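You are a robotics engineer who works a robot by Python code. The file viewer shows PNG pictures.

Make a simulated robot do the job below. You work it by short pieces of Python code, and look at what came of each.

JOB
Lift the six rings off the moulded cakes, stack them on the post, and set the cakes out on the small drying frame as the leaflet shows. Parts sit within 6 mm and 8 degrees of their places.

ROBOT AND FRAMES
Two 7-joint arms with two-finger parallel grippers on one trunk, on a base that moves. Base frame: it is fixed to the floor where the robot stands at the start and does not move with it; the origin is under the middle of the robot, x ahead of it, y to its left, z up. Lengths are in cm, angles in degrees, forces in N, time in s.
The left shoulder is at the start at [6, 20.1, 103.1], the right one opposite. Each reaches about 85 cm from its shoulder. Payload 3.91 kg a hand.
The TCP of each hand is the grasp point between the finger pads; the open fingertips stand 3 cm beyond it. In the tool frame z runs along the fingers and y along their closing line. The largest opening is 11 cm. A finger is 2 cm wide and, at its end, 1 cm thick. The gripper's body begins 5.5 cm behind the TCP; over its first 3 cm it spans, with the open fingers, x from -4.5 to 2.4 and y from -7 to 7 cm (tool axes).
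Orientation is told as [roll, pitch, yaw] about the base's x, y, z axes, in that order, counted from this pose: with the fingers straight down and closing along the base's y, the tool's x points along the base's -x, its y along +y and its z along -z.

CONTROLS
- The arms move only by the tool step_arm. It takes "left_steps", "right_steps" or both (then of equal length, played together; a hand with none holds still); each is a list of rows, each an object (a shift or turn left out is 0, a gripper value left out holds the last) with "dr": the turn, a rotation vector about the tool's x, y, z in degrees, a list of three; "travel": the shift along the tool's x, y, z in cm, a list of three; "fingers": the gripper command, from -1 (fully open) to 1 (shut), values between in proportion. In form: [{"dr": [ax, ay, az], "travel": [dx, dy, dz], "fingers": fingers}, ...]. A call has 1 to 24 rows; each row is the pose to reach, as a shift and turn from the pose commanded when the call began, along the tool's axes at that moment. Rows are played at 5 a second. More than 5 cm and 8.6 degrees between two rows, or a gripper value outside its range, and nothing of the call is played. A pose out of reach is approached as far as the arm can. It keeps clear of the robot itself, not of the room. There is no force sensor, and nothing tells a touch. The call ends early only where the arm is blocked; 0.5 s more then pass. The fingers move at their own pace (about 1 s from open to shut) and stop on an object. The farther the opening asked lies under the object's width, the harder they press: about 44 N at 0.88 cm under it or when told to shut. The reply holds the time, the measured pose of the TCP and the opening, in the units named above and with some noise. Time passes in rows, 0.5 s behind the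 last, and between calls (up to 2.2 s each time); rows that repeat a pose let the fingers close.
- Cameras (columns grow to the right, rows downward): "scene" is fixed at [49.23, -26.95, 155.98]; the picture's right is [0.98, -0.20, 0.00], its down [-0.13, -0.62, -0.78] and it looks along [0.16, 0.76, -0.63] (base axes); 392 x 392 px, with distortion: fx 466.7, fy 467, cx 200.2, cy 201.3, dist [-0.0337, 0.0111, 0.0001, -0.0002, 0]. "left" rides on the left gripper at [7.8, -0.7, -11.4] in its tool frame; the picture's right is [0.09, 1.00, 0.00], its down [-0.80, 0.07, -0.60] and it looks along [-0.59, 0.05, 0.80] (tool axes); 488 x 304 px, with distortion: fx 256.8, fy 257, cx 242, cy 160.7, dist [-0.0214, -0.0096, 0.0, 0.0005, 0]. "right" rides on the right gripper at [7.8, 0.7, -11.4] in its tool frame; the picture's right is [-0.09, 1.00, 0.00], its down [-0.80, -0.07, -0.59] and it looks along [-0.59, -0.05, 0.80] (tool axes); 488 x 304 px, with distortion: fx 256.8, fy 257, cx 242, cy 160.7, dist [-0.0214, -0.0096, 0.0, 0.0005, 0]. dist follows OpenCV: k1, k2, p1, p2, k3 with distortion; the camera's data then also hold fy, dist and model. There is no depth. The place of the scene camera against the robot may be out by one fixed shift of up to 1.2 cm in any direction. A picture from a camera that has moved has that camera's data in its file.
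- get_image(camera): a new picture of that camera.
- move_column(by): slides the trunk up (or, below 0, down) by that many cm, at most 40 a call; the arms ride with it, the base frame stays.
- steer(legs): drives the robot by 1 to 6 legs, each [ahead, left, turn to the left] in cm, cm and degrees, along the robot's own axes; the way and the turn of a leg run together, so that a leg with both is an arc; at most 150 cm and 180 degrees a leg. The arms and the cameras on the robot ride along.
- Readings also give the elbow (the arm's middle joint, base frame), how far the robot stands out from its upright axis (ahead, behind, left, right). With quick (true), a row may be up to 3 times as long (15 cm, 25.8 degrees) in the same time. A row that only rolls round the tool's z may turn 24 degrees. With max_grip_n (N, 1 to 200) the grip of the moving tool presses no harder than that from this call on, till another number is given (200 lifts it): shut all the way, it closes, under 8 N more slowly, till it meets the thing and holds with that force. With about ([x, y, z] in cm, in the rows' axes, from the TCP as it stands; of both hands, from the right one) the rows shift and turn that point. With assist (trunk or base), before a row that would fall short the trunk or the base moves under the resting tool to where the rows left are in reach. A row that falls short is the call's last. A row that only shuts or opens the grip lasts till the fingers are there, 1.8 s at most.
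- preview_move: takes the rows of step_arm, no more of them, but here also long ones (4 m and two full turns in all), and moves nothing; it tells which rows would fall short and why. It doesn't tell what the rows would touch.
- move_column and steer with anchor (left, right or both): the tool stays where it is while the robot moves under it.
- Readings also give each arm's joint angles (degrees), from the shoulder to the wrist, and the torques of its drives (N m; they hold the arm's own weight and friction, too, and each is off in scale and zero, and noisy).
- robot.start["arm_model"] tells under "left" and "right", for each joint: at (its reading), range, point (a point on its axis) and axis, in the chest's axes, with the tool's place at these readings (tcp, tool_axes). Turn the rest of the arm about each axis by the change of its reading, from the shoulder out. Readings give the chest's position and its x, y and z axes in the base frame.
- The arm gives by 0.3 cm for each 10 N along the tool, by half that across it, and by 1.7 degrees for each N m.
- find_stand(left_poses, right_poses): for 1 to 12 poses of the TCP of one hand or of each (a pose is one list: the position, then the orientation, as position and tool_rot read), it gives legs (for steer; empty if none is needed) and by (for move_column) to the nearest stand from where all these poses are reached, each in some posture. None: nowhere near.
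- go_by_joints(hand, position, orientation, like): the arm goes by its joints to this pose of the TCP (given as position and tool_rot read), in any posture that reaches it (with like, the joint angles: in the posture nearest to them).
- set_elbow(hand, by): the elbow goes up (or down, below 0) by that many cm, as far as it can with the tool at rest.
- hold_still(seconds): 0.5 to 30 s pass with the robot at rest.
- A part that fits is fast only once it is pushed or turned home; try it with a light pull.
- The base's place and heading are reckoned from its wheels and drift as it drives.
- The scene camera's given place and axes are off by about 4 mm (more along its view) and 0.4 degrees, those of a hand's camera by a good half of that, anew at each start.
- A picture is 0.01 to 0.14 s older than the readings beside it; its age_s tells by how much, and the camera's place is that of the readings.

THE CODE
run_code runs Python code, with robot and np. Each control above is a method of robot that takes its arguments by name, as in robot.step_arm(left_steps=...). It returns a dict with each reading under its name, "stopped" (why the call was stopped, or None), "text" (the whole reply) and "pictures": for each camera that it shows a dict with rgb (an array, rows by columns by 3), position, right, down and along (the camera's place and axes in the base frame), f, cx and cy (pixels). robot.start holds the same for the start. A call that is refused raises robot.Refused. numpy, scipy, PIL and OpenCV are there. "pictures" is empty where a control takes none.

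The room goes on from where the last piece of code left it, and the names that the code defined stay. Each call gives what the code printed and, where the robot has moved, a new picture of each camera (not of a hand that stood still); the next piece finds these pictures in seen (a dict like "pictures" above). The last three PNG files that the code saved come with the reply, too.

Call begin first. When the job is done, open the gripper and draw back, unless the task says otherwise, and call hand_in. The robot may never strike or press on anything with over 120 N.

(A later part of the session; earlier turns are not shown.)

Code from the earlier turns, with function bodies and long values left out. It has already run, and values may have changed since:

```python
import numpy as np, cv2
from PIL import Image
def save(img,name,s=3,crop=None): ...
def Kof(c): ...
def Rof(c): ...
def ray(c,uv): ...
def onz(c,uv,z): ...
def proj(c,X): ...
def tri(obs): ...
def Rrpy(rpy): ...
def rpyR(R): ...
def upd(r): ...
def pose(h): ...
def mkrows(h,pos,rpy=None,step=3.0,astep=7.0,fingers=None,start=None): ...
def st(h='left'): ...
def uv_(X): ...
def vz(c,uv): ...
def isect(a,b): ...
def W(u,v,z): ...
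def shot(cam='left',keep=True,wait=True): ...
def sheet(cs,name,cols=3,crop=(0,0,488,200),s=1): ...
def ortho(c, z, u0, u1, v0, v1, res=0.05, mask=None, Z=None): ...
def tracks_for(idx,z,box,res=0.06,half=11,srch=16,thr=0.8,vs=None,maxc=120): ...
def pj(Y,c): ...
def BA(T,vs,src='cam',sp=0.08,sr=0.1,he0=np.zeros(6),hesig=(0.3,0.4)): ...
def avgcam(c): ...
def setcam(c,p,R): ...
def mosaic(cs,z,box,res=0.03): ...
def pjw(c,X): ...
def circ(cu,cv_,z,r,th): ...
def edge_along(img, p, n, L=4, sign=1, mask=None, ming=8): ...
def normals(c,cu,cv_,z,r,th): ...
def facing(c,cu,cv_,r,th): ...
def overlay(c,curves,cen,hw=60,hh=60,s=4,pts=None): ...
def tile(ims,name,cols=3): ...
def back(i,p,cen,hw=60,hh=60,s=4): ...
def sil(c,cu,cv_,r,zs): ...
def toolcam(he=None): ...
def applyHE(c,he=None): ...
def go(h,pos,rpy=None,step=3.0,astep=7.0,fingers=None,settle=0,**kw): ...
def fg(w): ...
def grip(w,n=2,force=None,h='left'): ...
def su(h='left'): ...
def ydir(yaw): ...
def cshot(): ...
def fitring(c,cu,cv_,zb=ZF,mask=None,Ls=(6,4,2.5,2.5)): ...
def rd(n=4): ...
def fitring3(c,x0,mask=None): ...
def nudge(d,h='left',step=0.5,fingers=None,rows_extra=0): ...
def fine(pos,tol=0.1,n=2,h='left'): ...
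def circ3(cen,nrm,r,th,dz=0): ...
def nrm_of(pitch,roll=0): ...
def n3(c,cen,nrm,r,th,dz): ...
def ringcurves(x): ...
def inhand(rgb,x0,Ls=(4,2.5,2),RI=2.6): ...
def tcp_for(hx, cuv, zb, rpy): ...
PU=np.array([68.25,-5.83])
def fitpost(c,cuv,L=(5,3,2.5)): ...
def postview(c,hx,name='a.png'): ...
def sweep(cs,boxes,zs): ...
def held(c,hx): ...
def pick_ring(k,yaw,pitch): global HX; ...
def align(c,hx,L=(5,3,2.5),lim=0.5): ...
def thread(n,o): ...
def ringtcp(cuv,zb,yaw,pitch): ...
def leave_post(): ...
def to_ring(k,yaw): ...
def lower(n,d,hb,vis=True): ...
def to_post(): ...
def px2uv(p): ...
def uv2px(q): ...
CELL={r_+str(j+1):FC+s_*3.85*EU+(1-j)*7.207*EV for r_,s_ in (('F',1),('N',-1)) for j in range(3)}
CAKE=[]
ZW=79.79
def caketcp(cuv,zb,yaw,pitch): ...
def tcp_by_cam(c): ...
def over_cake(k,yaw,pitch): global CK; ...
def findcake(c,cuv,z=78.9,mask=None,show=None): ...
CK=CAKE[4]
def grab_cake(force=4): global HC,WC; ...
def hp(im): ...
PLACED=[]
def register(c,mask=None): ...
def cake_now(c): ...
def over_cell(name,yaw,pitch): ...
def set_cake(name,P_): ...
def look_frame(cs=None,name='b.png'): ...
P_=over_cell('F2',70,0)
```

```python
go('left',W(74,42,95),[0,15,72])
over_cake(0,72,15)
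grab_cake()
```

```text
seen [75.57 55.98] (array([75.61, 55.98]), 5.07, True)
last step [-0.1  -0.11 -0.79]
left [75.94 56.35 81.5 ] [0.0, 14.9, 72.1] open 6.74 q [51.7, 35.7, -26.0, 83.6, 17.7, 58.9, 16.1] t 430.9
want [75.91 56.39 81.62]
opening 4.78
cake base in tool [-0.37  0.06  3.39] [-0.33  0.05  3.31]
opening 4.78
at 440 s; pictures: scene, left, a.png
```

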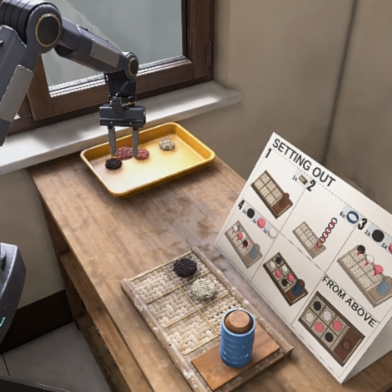

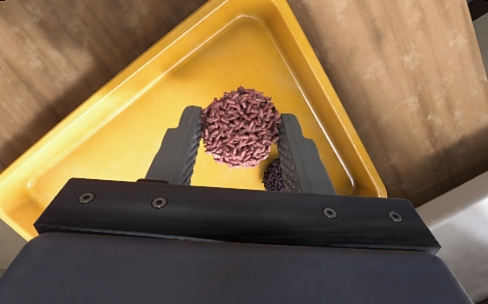

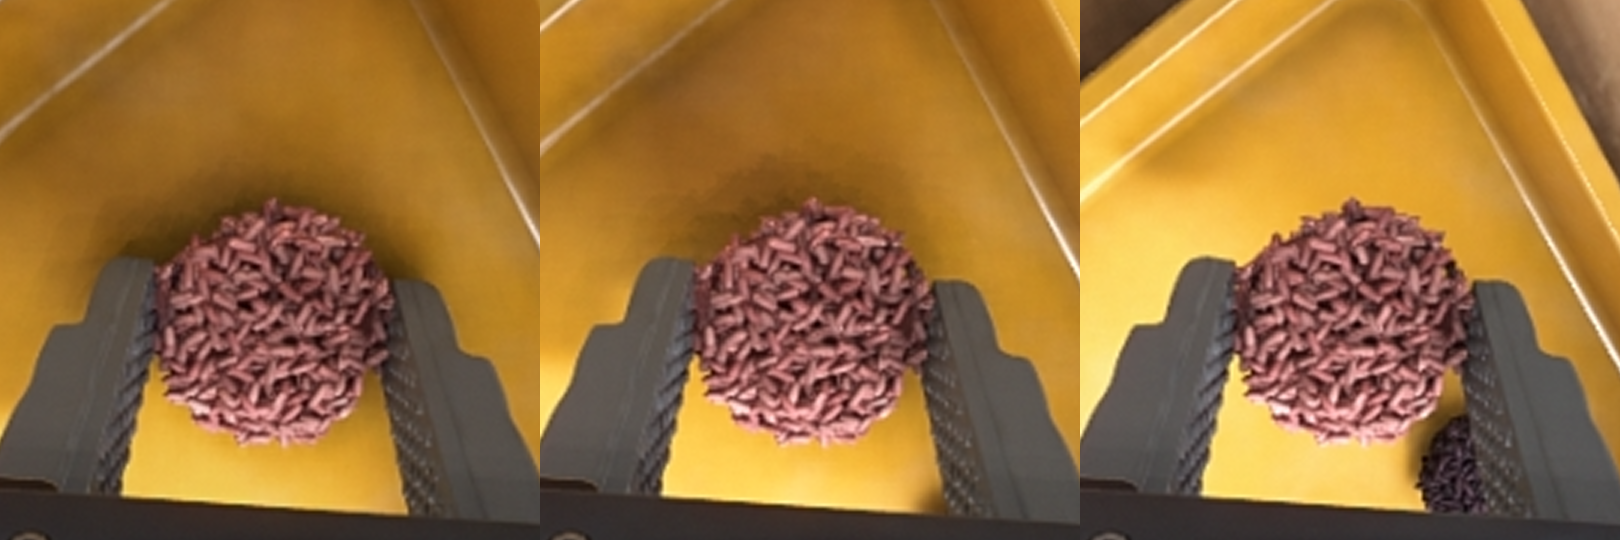

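```python
P_=over_cell('F3',72,15)
save(robot.get_image(camera='scene')['pictures']['scene']['rgb'],'b.png',5,(140,200,320,392))
```

```text
cake base [71.8   3.31 82.27] frame shift [ 0.09 -0.02] 0.77 78.9
cake base [72.01  3.29 80.7 ] frame shift [-0.02 -0.  ] 0.73 85.7
left [72.28  3.72 84.  ] [-0.4, 15.0, 72.0] open 4.78 q [-2.0, 52.3, -13.9, 74.3, 7.7, 51.6, 86.2] t 451.8
error [ 0.11 -0.02]
at 452 s; pictures: scene, left, a.png, b.png
```

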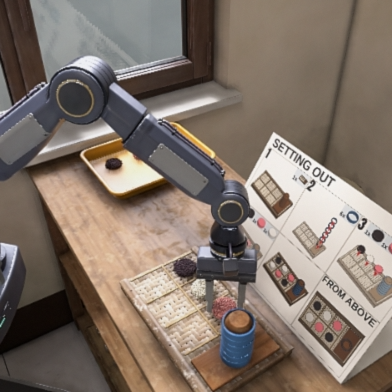

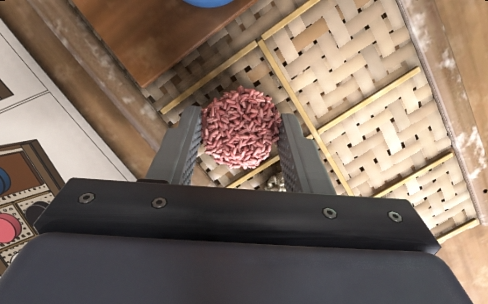

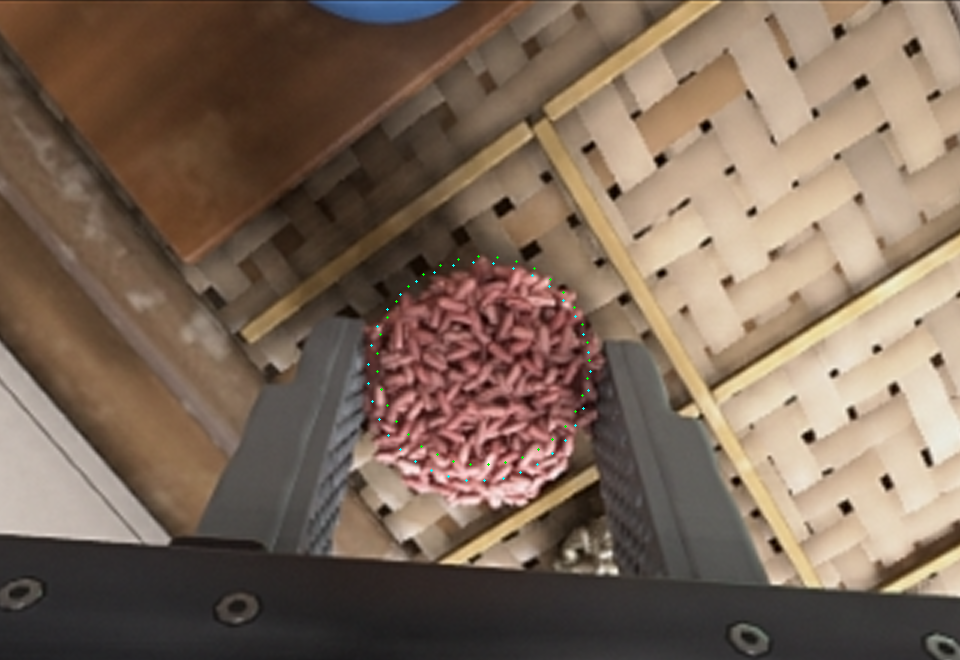

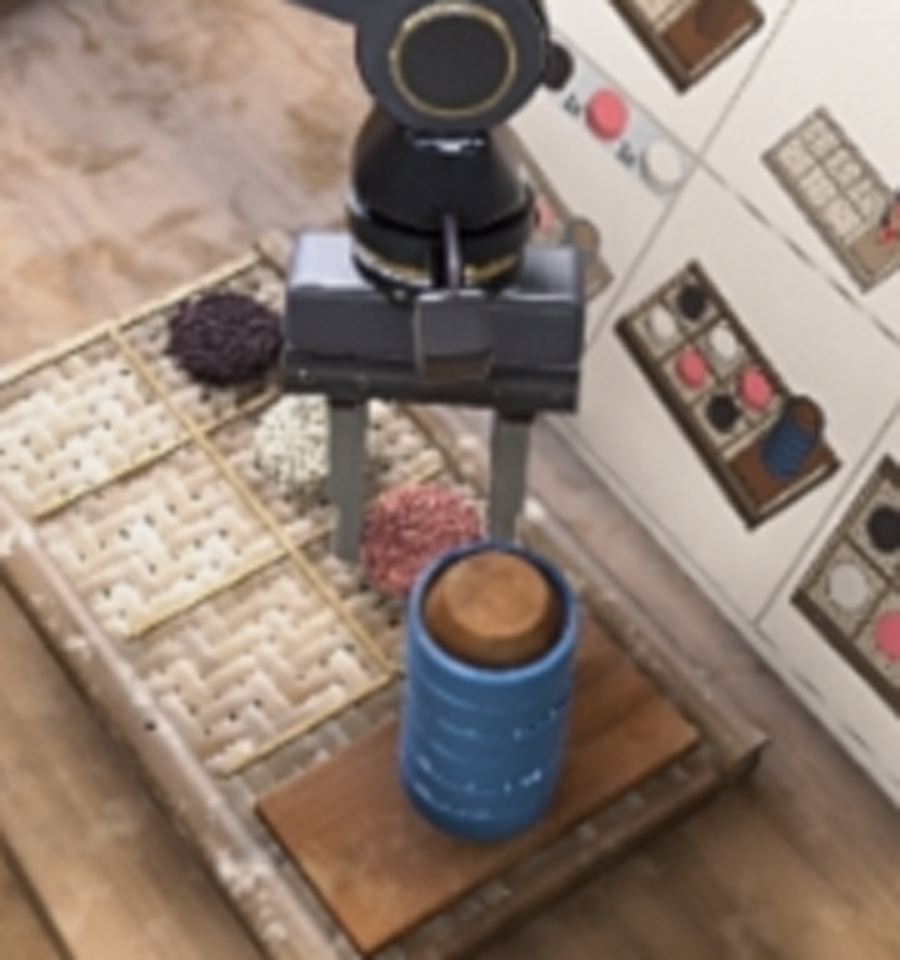

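```python
set_cake('F3',P_)
go('left',W(70,10,97),[0,28,100],fingers=-1);look_frame()
```

```text
cake base [71.83  3.25 79.76] frame shift [ 0.06 -0.01] 0.71 84.3
left [72.19  3.73 83.05] [-0.4, 15.0, 72.0] open 4.78 q [-1.7, 53.2, -13.8, 74.3, 7.8, 50.6, 85.9] t 453.5
opening 5.59
at 461 s; pictures: scene, left, a.png, b.png
```

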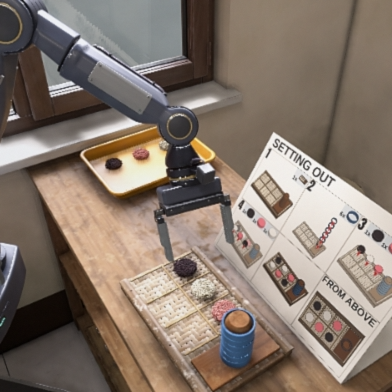

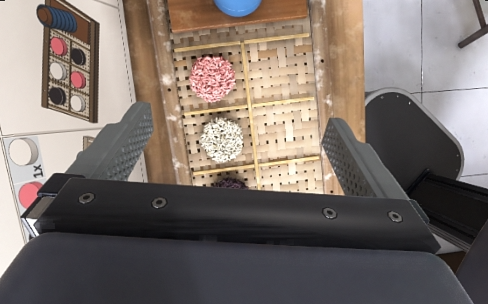

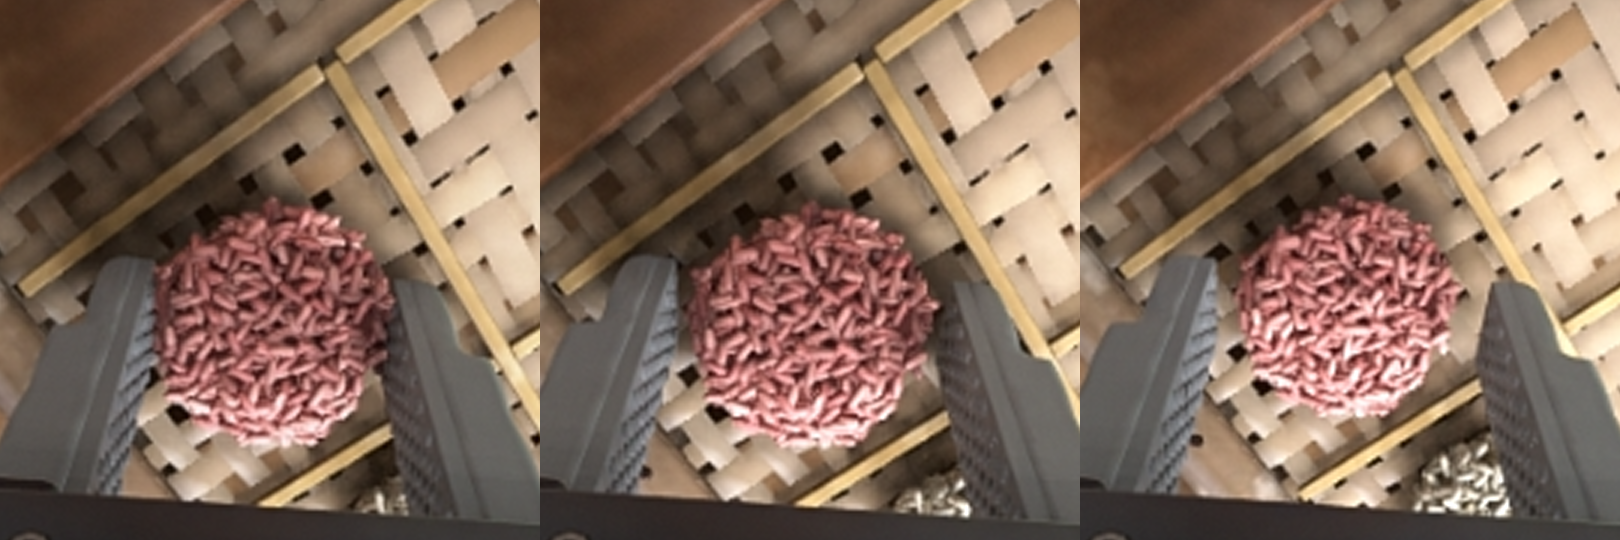

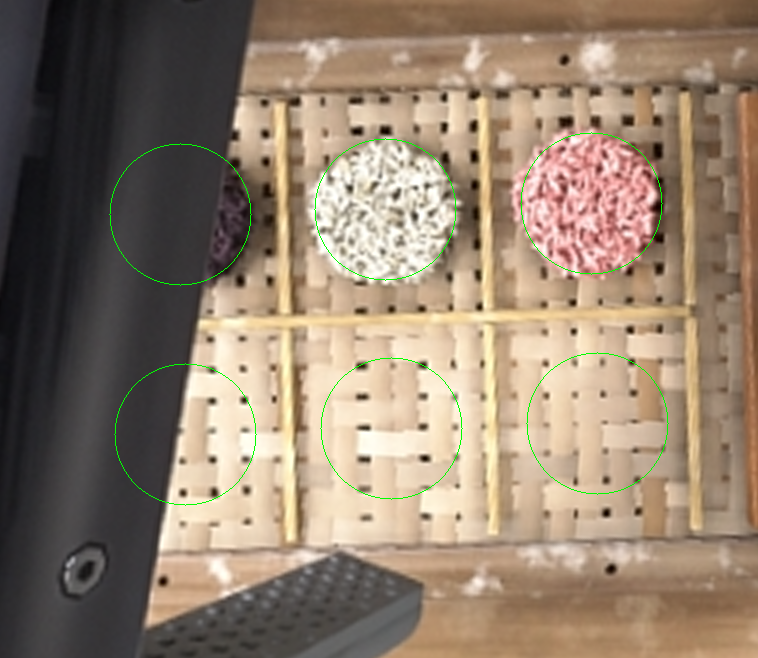

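```python
go('left',W(72,35,96),[0,5,70])
go('left',W(84,56,94),[0,-8,70])
over_cake(5,70,-8)
```

```text
seen [93.39 65.68] (array([93.54, 65.74]), 5.19, True)
last step [-0.05 -0.24 -0.63]
left [93.54 65.71 81.67] [0.1, -8.0, 69.8] open 6.8 q [57.7, 55.0, -25.5, 39.8, 11.2, 61.4, 24.3] t 473.3
want [93.49 65.74 81.57]
at 474 s; pictures: scene, left, a.png
```

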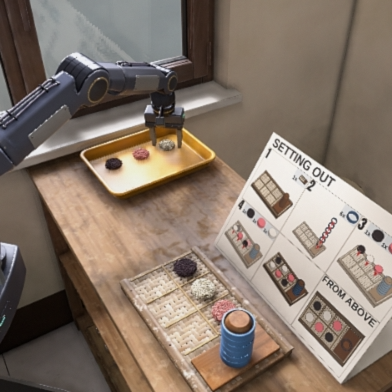

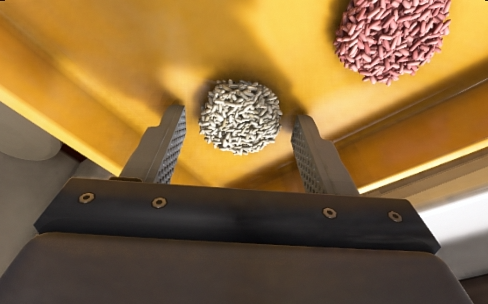

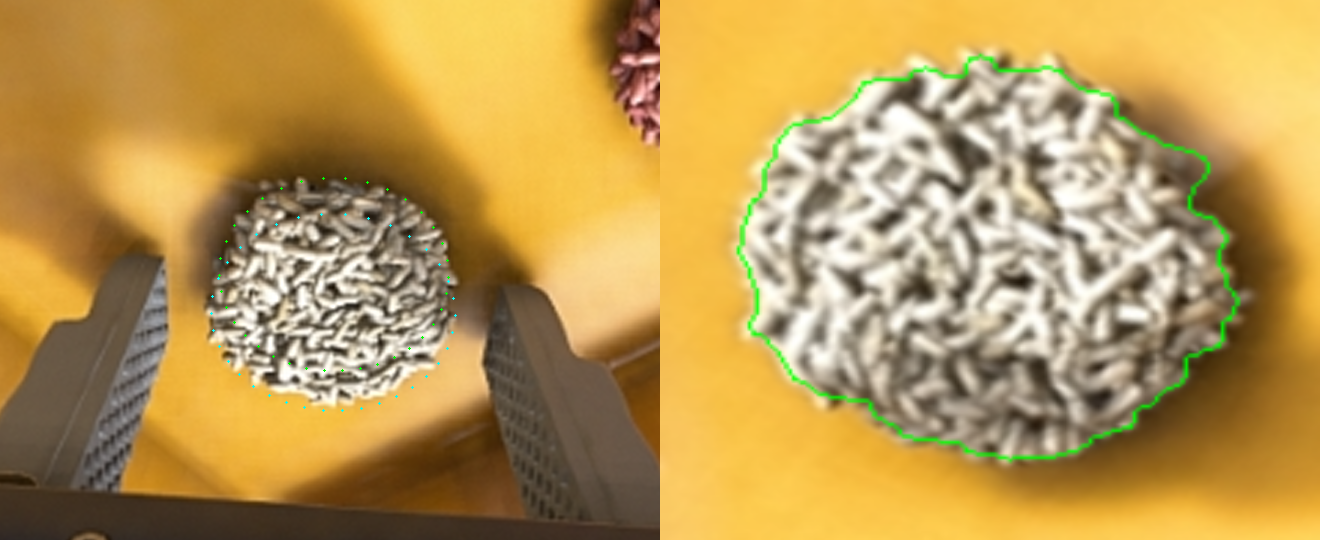

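```python
grab_cake()
Image.open('a.png').save('c.png')
P_=over_cell('N1',70,-8)
```

```text
opening 4.74
cake base in tool [0.46 0.02 3.37] [0.38 0.02 3.3 ]
opening 4.74
cake base [64.05 17.39 82.21] frame shift [-0.09 -0.01] 0.83 47.9
cake base [63.73 17.49 80.81] frame shift [-0.06 -0.03] 0.78 44.6
left [63.64 17.48 84.16] [-0.2, -8.1, 70.3] open 4.74 q [-17.3, 37.2, -23.7, 111.1, -24.1, 36.1, 113.7] t 495.8
error [-0.13 -0.05]
at 496 s; pictures: scene, left, c.png, a.png
```

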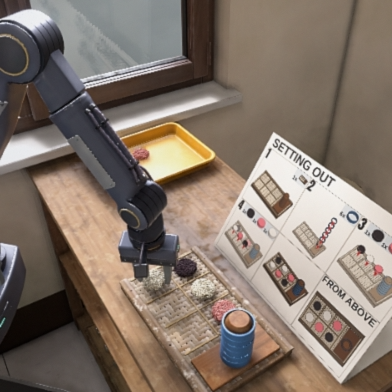

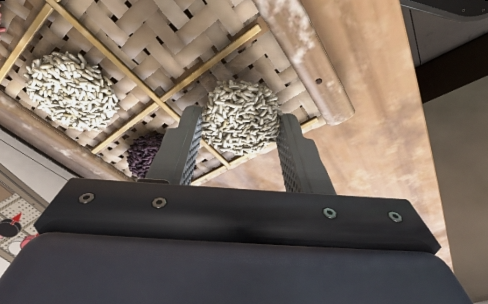

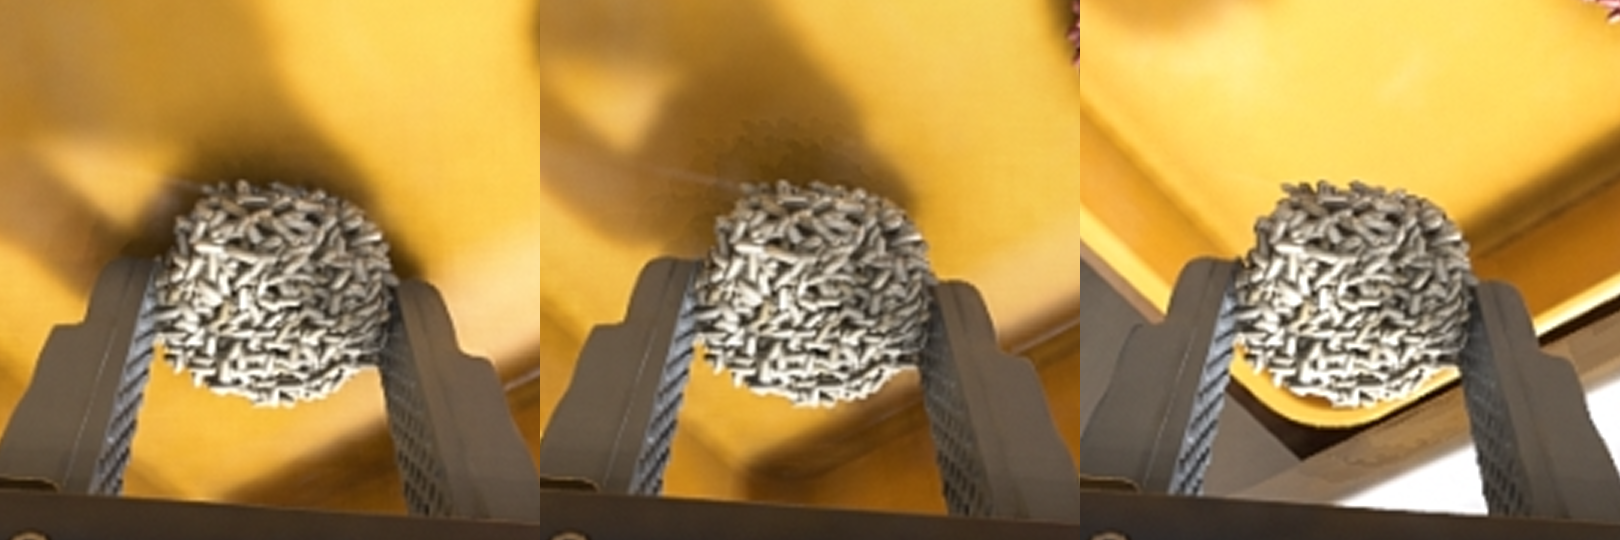

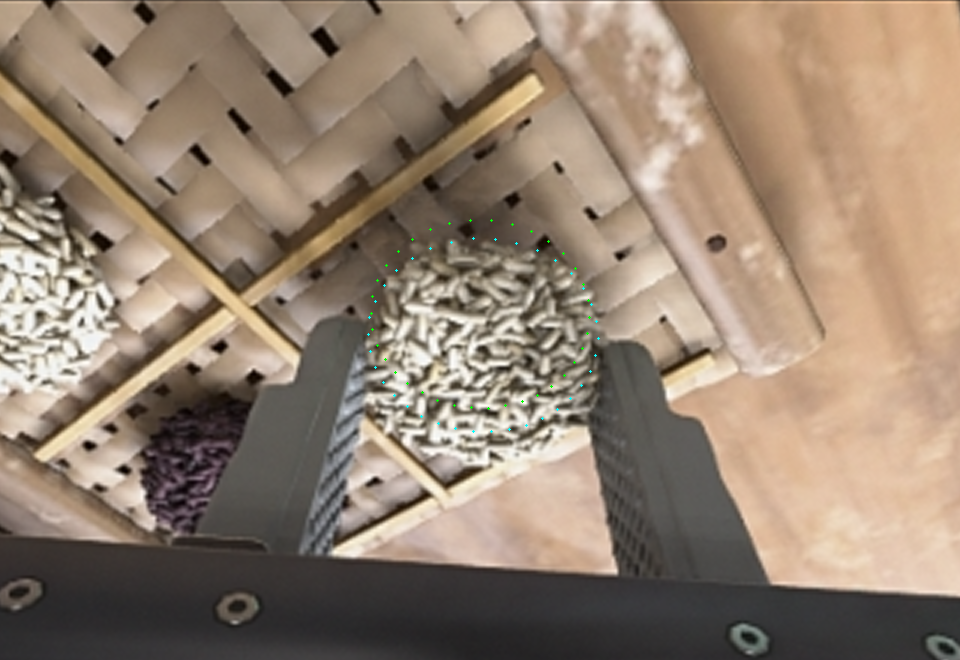

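```python
set_cake('N1',P_)
Image.open('a.png').save('c.png')
go('left',W(67,17,96),[0,28,100],fingers=-1);look_frame()
go('left',W(76,45,95),[0,0,70])
over_cake(3,70,0)
```

```text
cake base [63.87 17.57 79.74] frame shift [-0.01 -0.09] 0.76 40.6
left [63.88 17.55 83.13] [-0.1, -8.1, 70.3] open 4.74 q [-16.6, 38.8, -23.8, 111.0, -24.1, 34.6, 113.7] t 497.5
opening 5.53
seen [84.48 65.5 ] (array([84.65, 65.57]), 5.28, True)
last step [ 0.06 -0.05 -0.81]
left [84.54 65.51 81.69] [0.1, 0.0, 70.1] open 6.86 q [57.7, 44.0, -26.0, 62.7, 14.7, 57.1, 15.7] t 517.8
want [84.62 65.61 81.56]
at 518 s; pictures: scene, left, c.png, b.png, a.png
```

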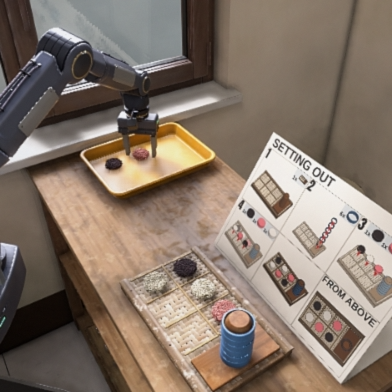

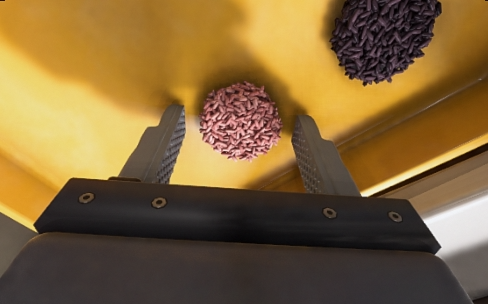

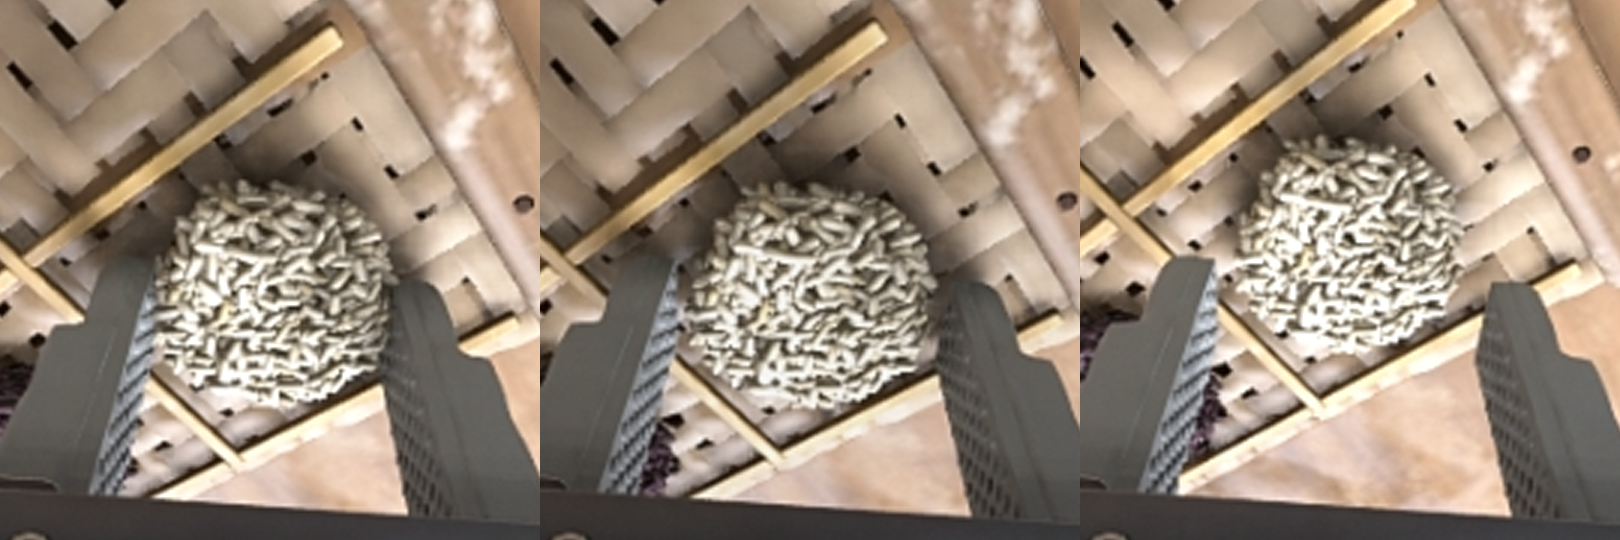

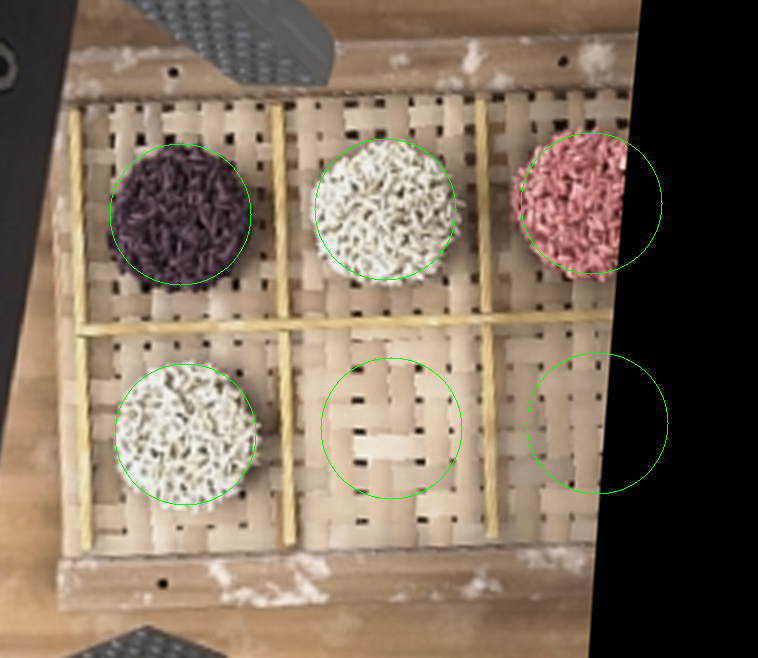

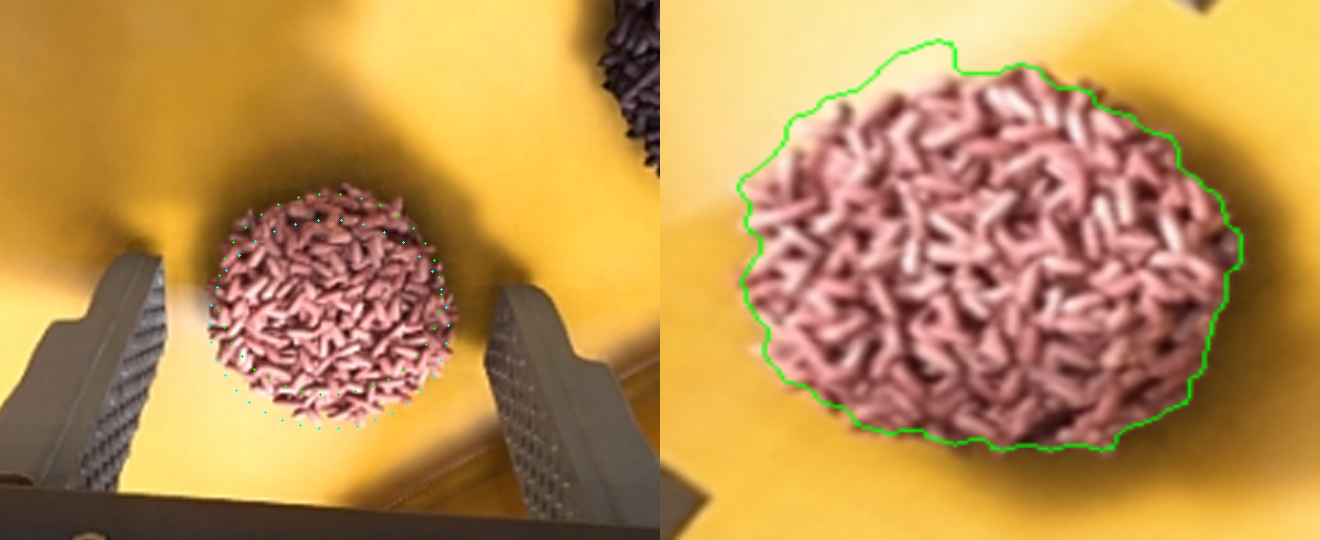

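```python
CK=(CK+CAKE[3])/2
grab_cake()
Image.open('a.png').save('c.png')
P_=over_cell('N2',70,0)
assert np.linalg.norm(P_[:2]-CELL['N2'])<0.35
set_cake('N2',P_)
go('left',W(67,13,97),[0,28,100],fingers=-1);look_frame()
```

```text
opening 4.77
cake base in tool [-0.04  0.    3.5 ] [0.09 0.07 3.44]
opening 4.77
cake base [63.98 10.19 82.14] frame shift [-0.09  0.01] 0.81 43.3
cake base [64.06 10.31 80.81] frame shift [-0.1  -0.01] 0.77 40.8
left [64.05 10.28 84.23] [-0.2, -0.1, 70.0] open 4.77 q [-12.8, 41.8, -15.5, 100.0, -15.3, 40.5, 108.4] t 539.2
error [-0.02 -0.01]
cake base [64.06 10.43 79.79] frame shift [-0.02 -0.12] 0.75 38.8
left [64.   10.36 83.28] [-0.2, -0.1, 70.0] open 4.77 q [-12.3, 43.0, -15.5, 100.0, -15.3, 39.2, 108.3] t 541.0
opening 5.57
at 549 s; pictures: scene, left, c.png, a.png, b.png
```

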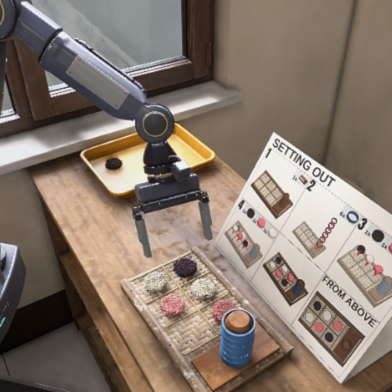

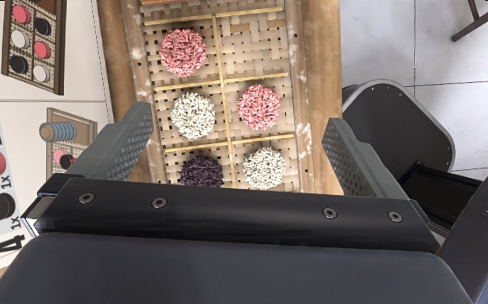

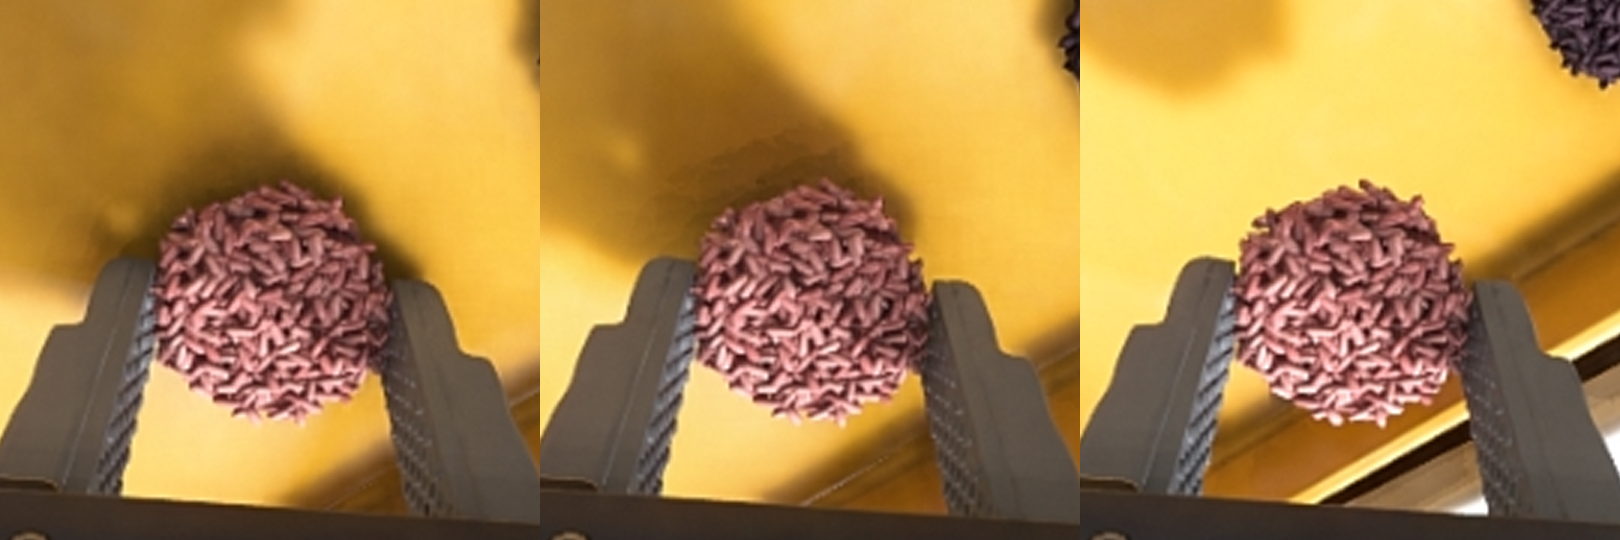

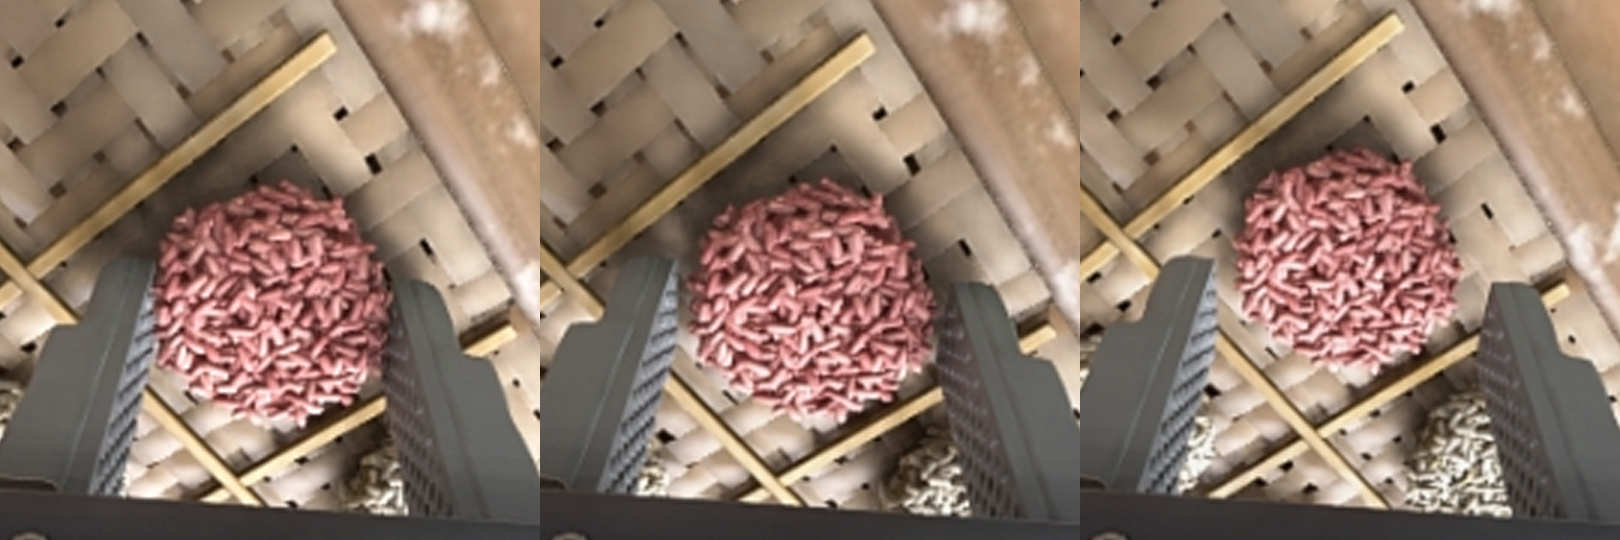

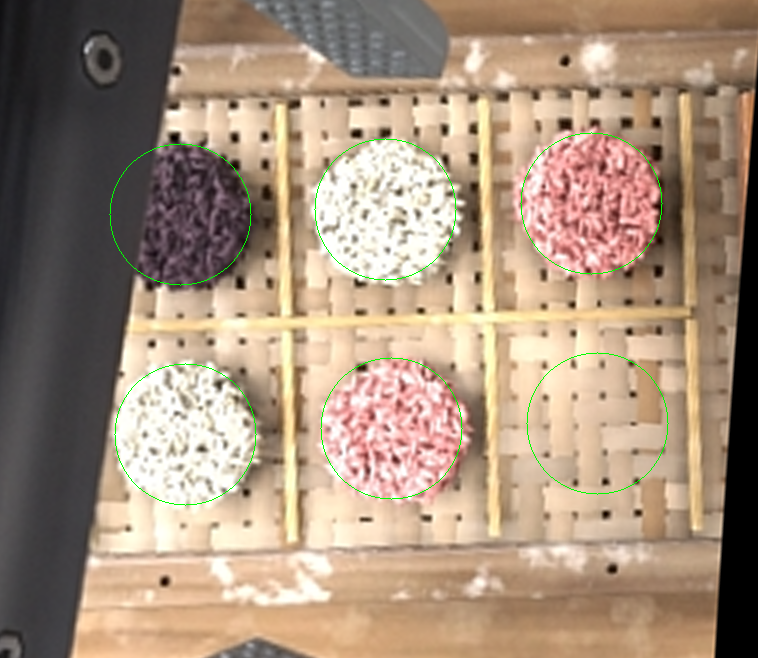

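```python
go('left',W(72,35,97),[0,10,50])
go('left',W(75,54,95),[0,25,20])
c=cshot();print(findcake(c,CAKE[1]))
go('left',W(75,58,94),[0,-10,-30])
over_cake(1,-30,-10)
```

```text
(array([75.54, 65.56]), 5.39, True)
seen [75.4  65.24] (array([75.49, 65.23]), 5.11, True)
last step [ 0.09  0.15 -0.98]
left [75.51 65.41 81.43] [-0.2, -9.9, -30.0] open 6.79 q [74.4, 30.8, -8.9, 87.0, 16.9, 43.3, -97.8] t 562.4
want [75.4  65.29 81.59]
at 563 s; pictures: scene, left, a.png
```

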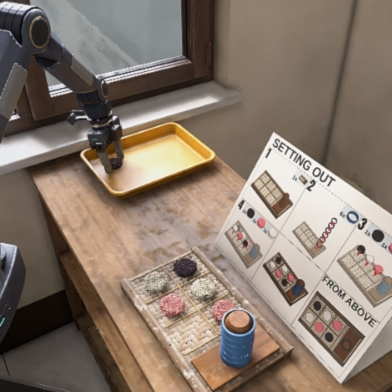

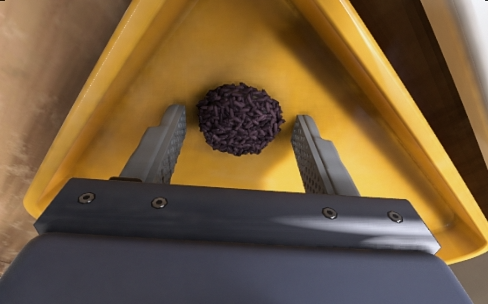

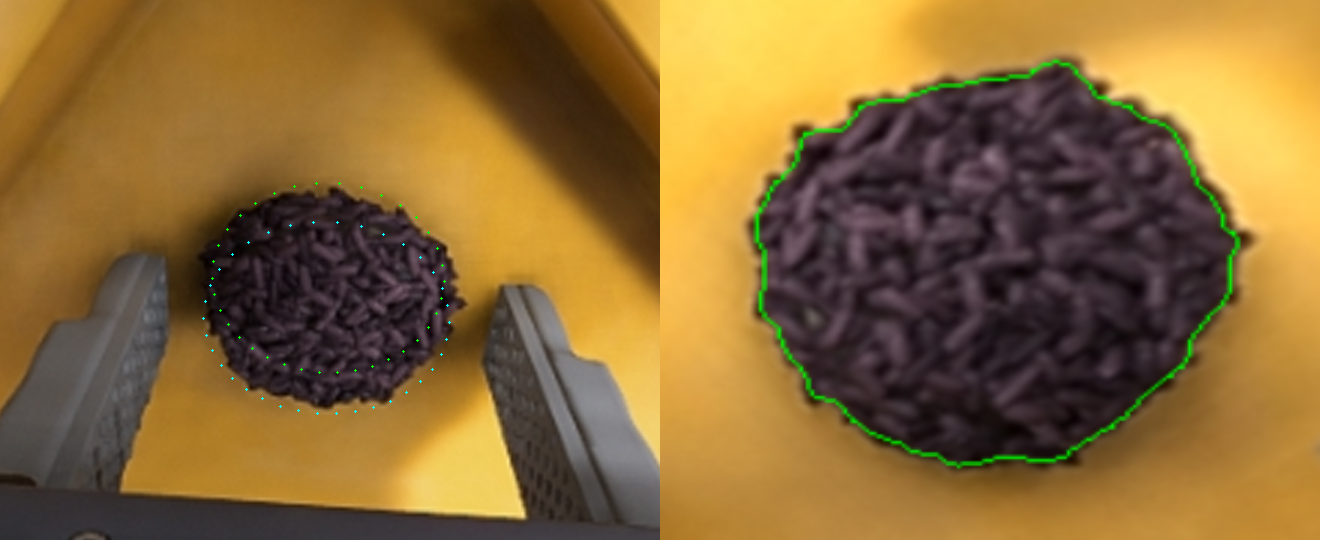

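```python
grab_cake()
Image.open('a.png').save('c.png')
P_=over_cell('N3',-30,-10)
save(robot.get_image(camera='scene')['pictures']['scene']['rgb'],'b.png',5,(110,200,290,392))
```

```text
opening 4.79
cake base in tool [ 0.45 -0.1   3.19] [0.49 0.01 3.28]
opening 4.79
cake base [64.22  3.13 82.28] frame shift [-0.08 -0.05] 0.75 34.7
cake base [64.16  3.1  80.64] frame shift [-0.09 -0.05] 0.74 29.0
left [64.07  3.21 83.88] [0.1, -10.3, -30.1] open 4.79 q [-3.8, 45.7, 4.5, 95.8, -40.8, 37.3, 33.1] t 584.0
error [-0.09 -0.05]
at 584 s; pictures: scene, left, c.png, a.png, b.png
```

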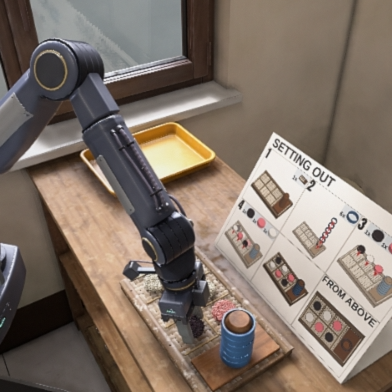

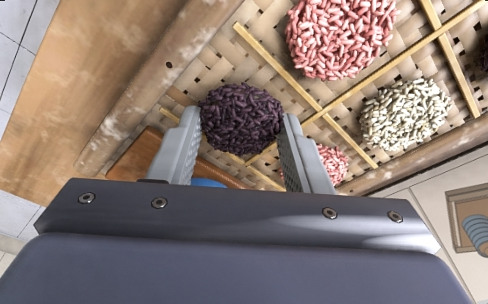

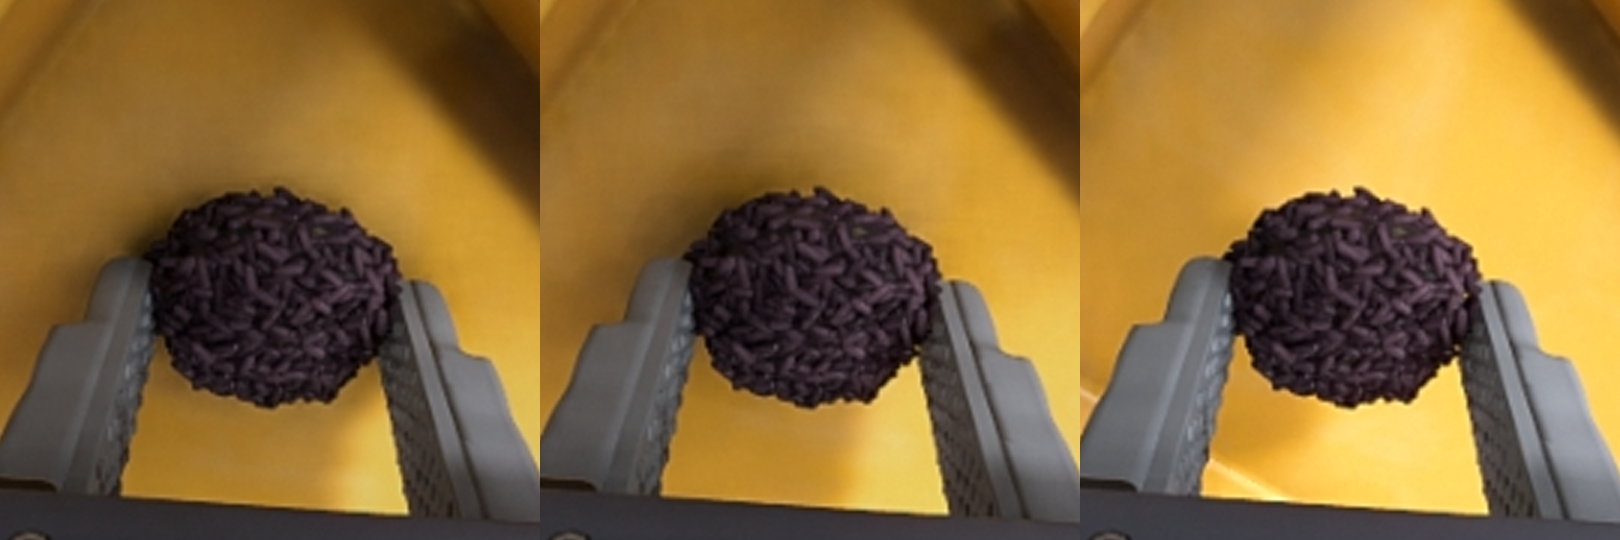

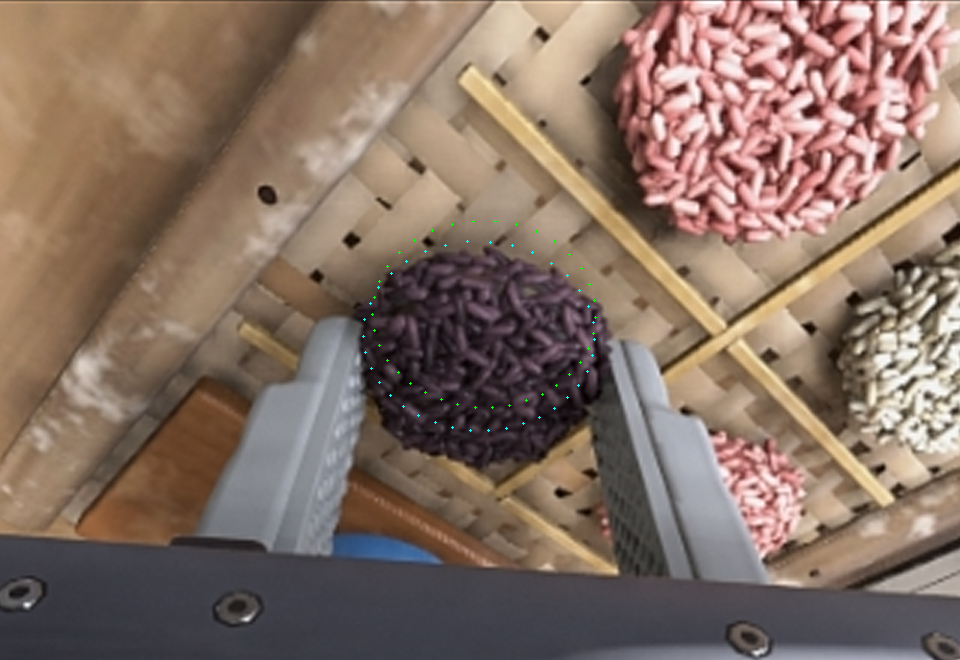

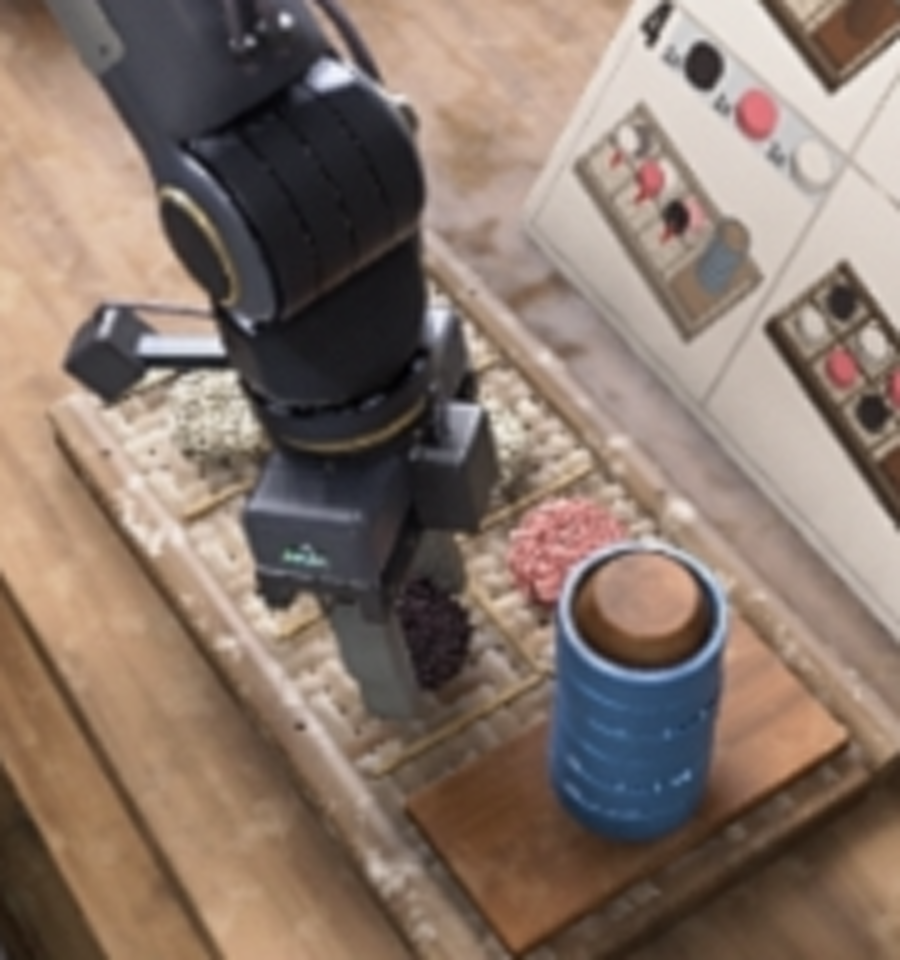

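```python
set_cake('N3',P_)
go('left',W(64,9,98),[0,0,10])
fin=[]
for p,o in [(W(68,8,100),[0,25,20]),(W(68,11,101),[0,22,70]),(W(68,10,102),[0,26,110])]:
    go('left',p,o,fingers=-1);fin.append(cshot())
look_frame(fin[::2])
go('left',W(68,-4.5,100),[0,30,110]);ctop=cshot()
go('left',W(68,14,97),[0,0,20]);go('left',W(66,8,96),[0,-25,-70]);cside=cshot()
tile([overlay(ctop,[],pjw(ctop,W(*PU,90)),70,70,4),overlay(cside,[],pjw(cside,W(*PU,86)),70,70,4)],'c.png',2)
```

```text
cake base [64.32  3.18 79.9 ] frame shift [-0.15 -0.08] 0.74 26.3
left [64.3   3.3  83.23] [0.1, -10.3, -30.1] open 4.79 q [-3.6, 46.6, 4.0, 95.7, -41.2, 36.3, 33.2] t 586.0
opening 5.59
at 609 s; pictures: scene, left, a.png, b.png, c.png
```

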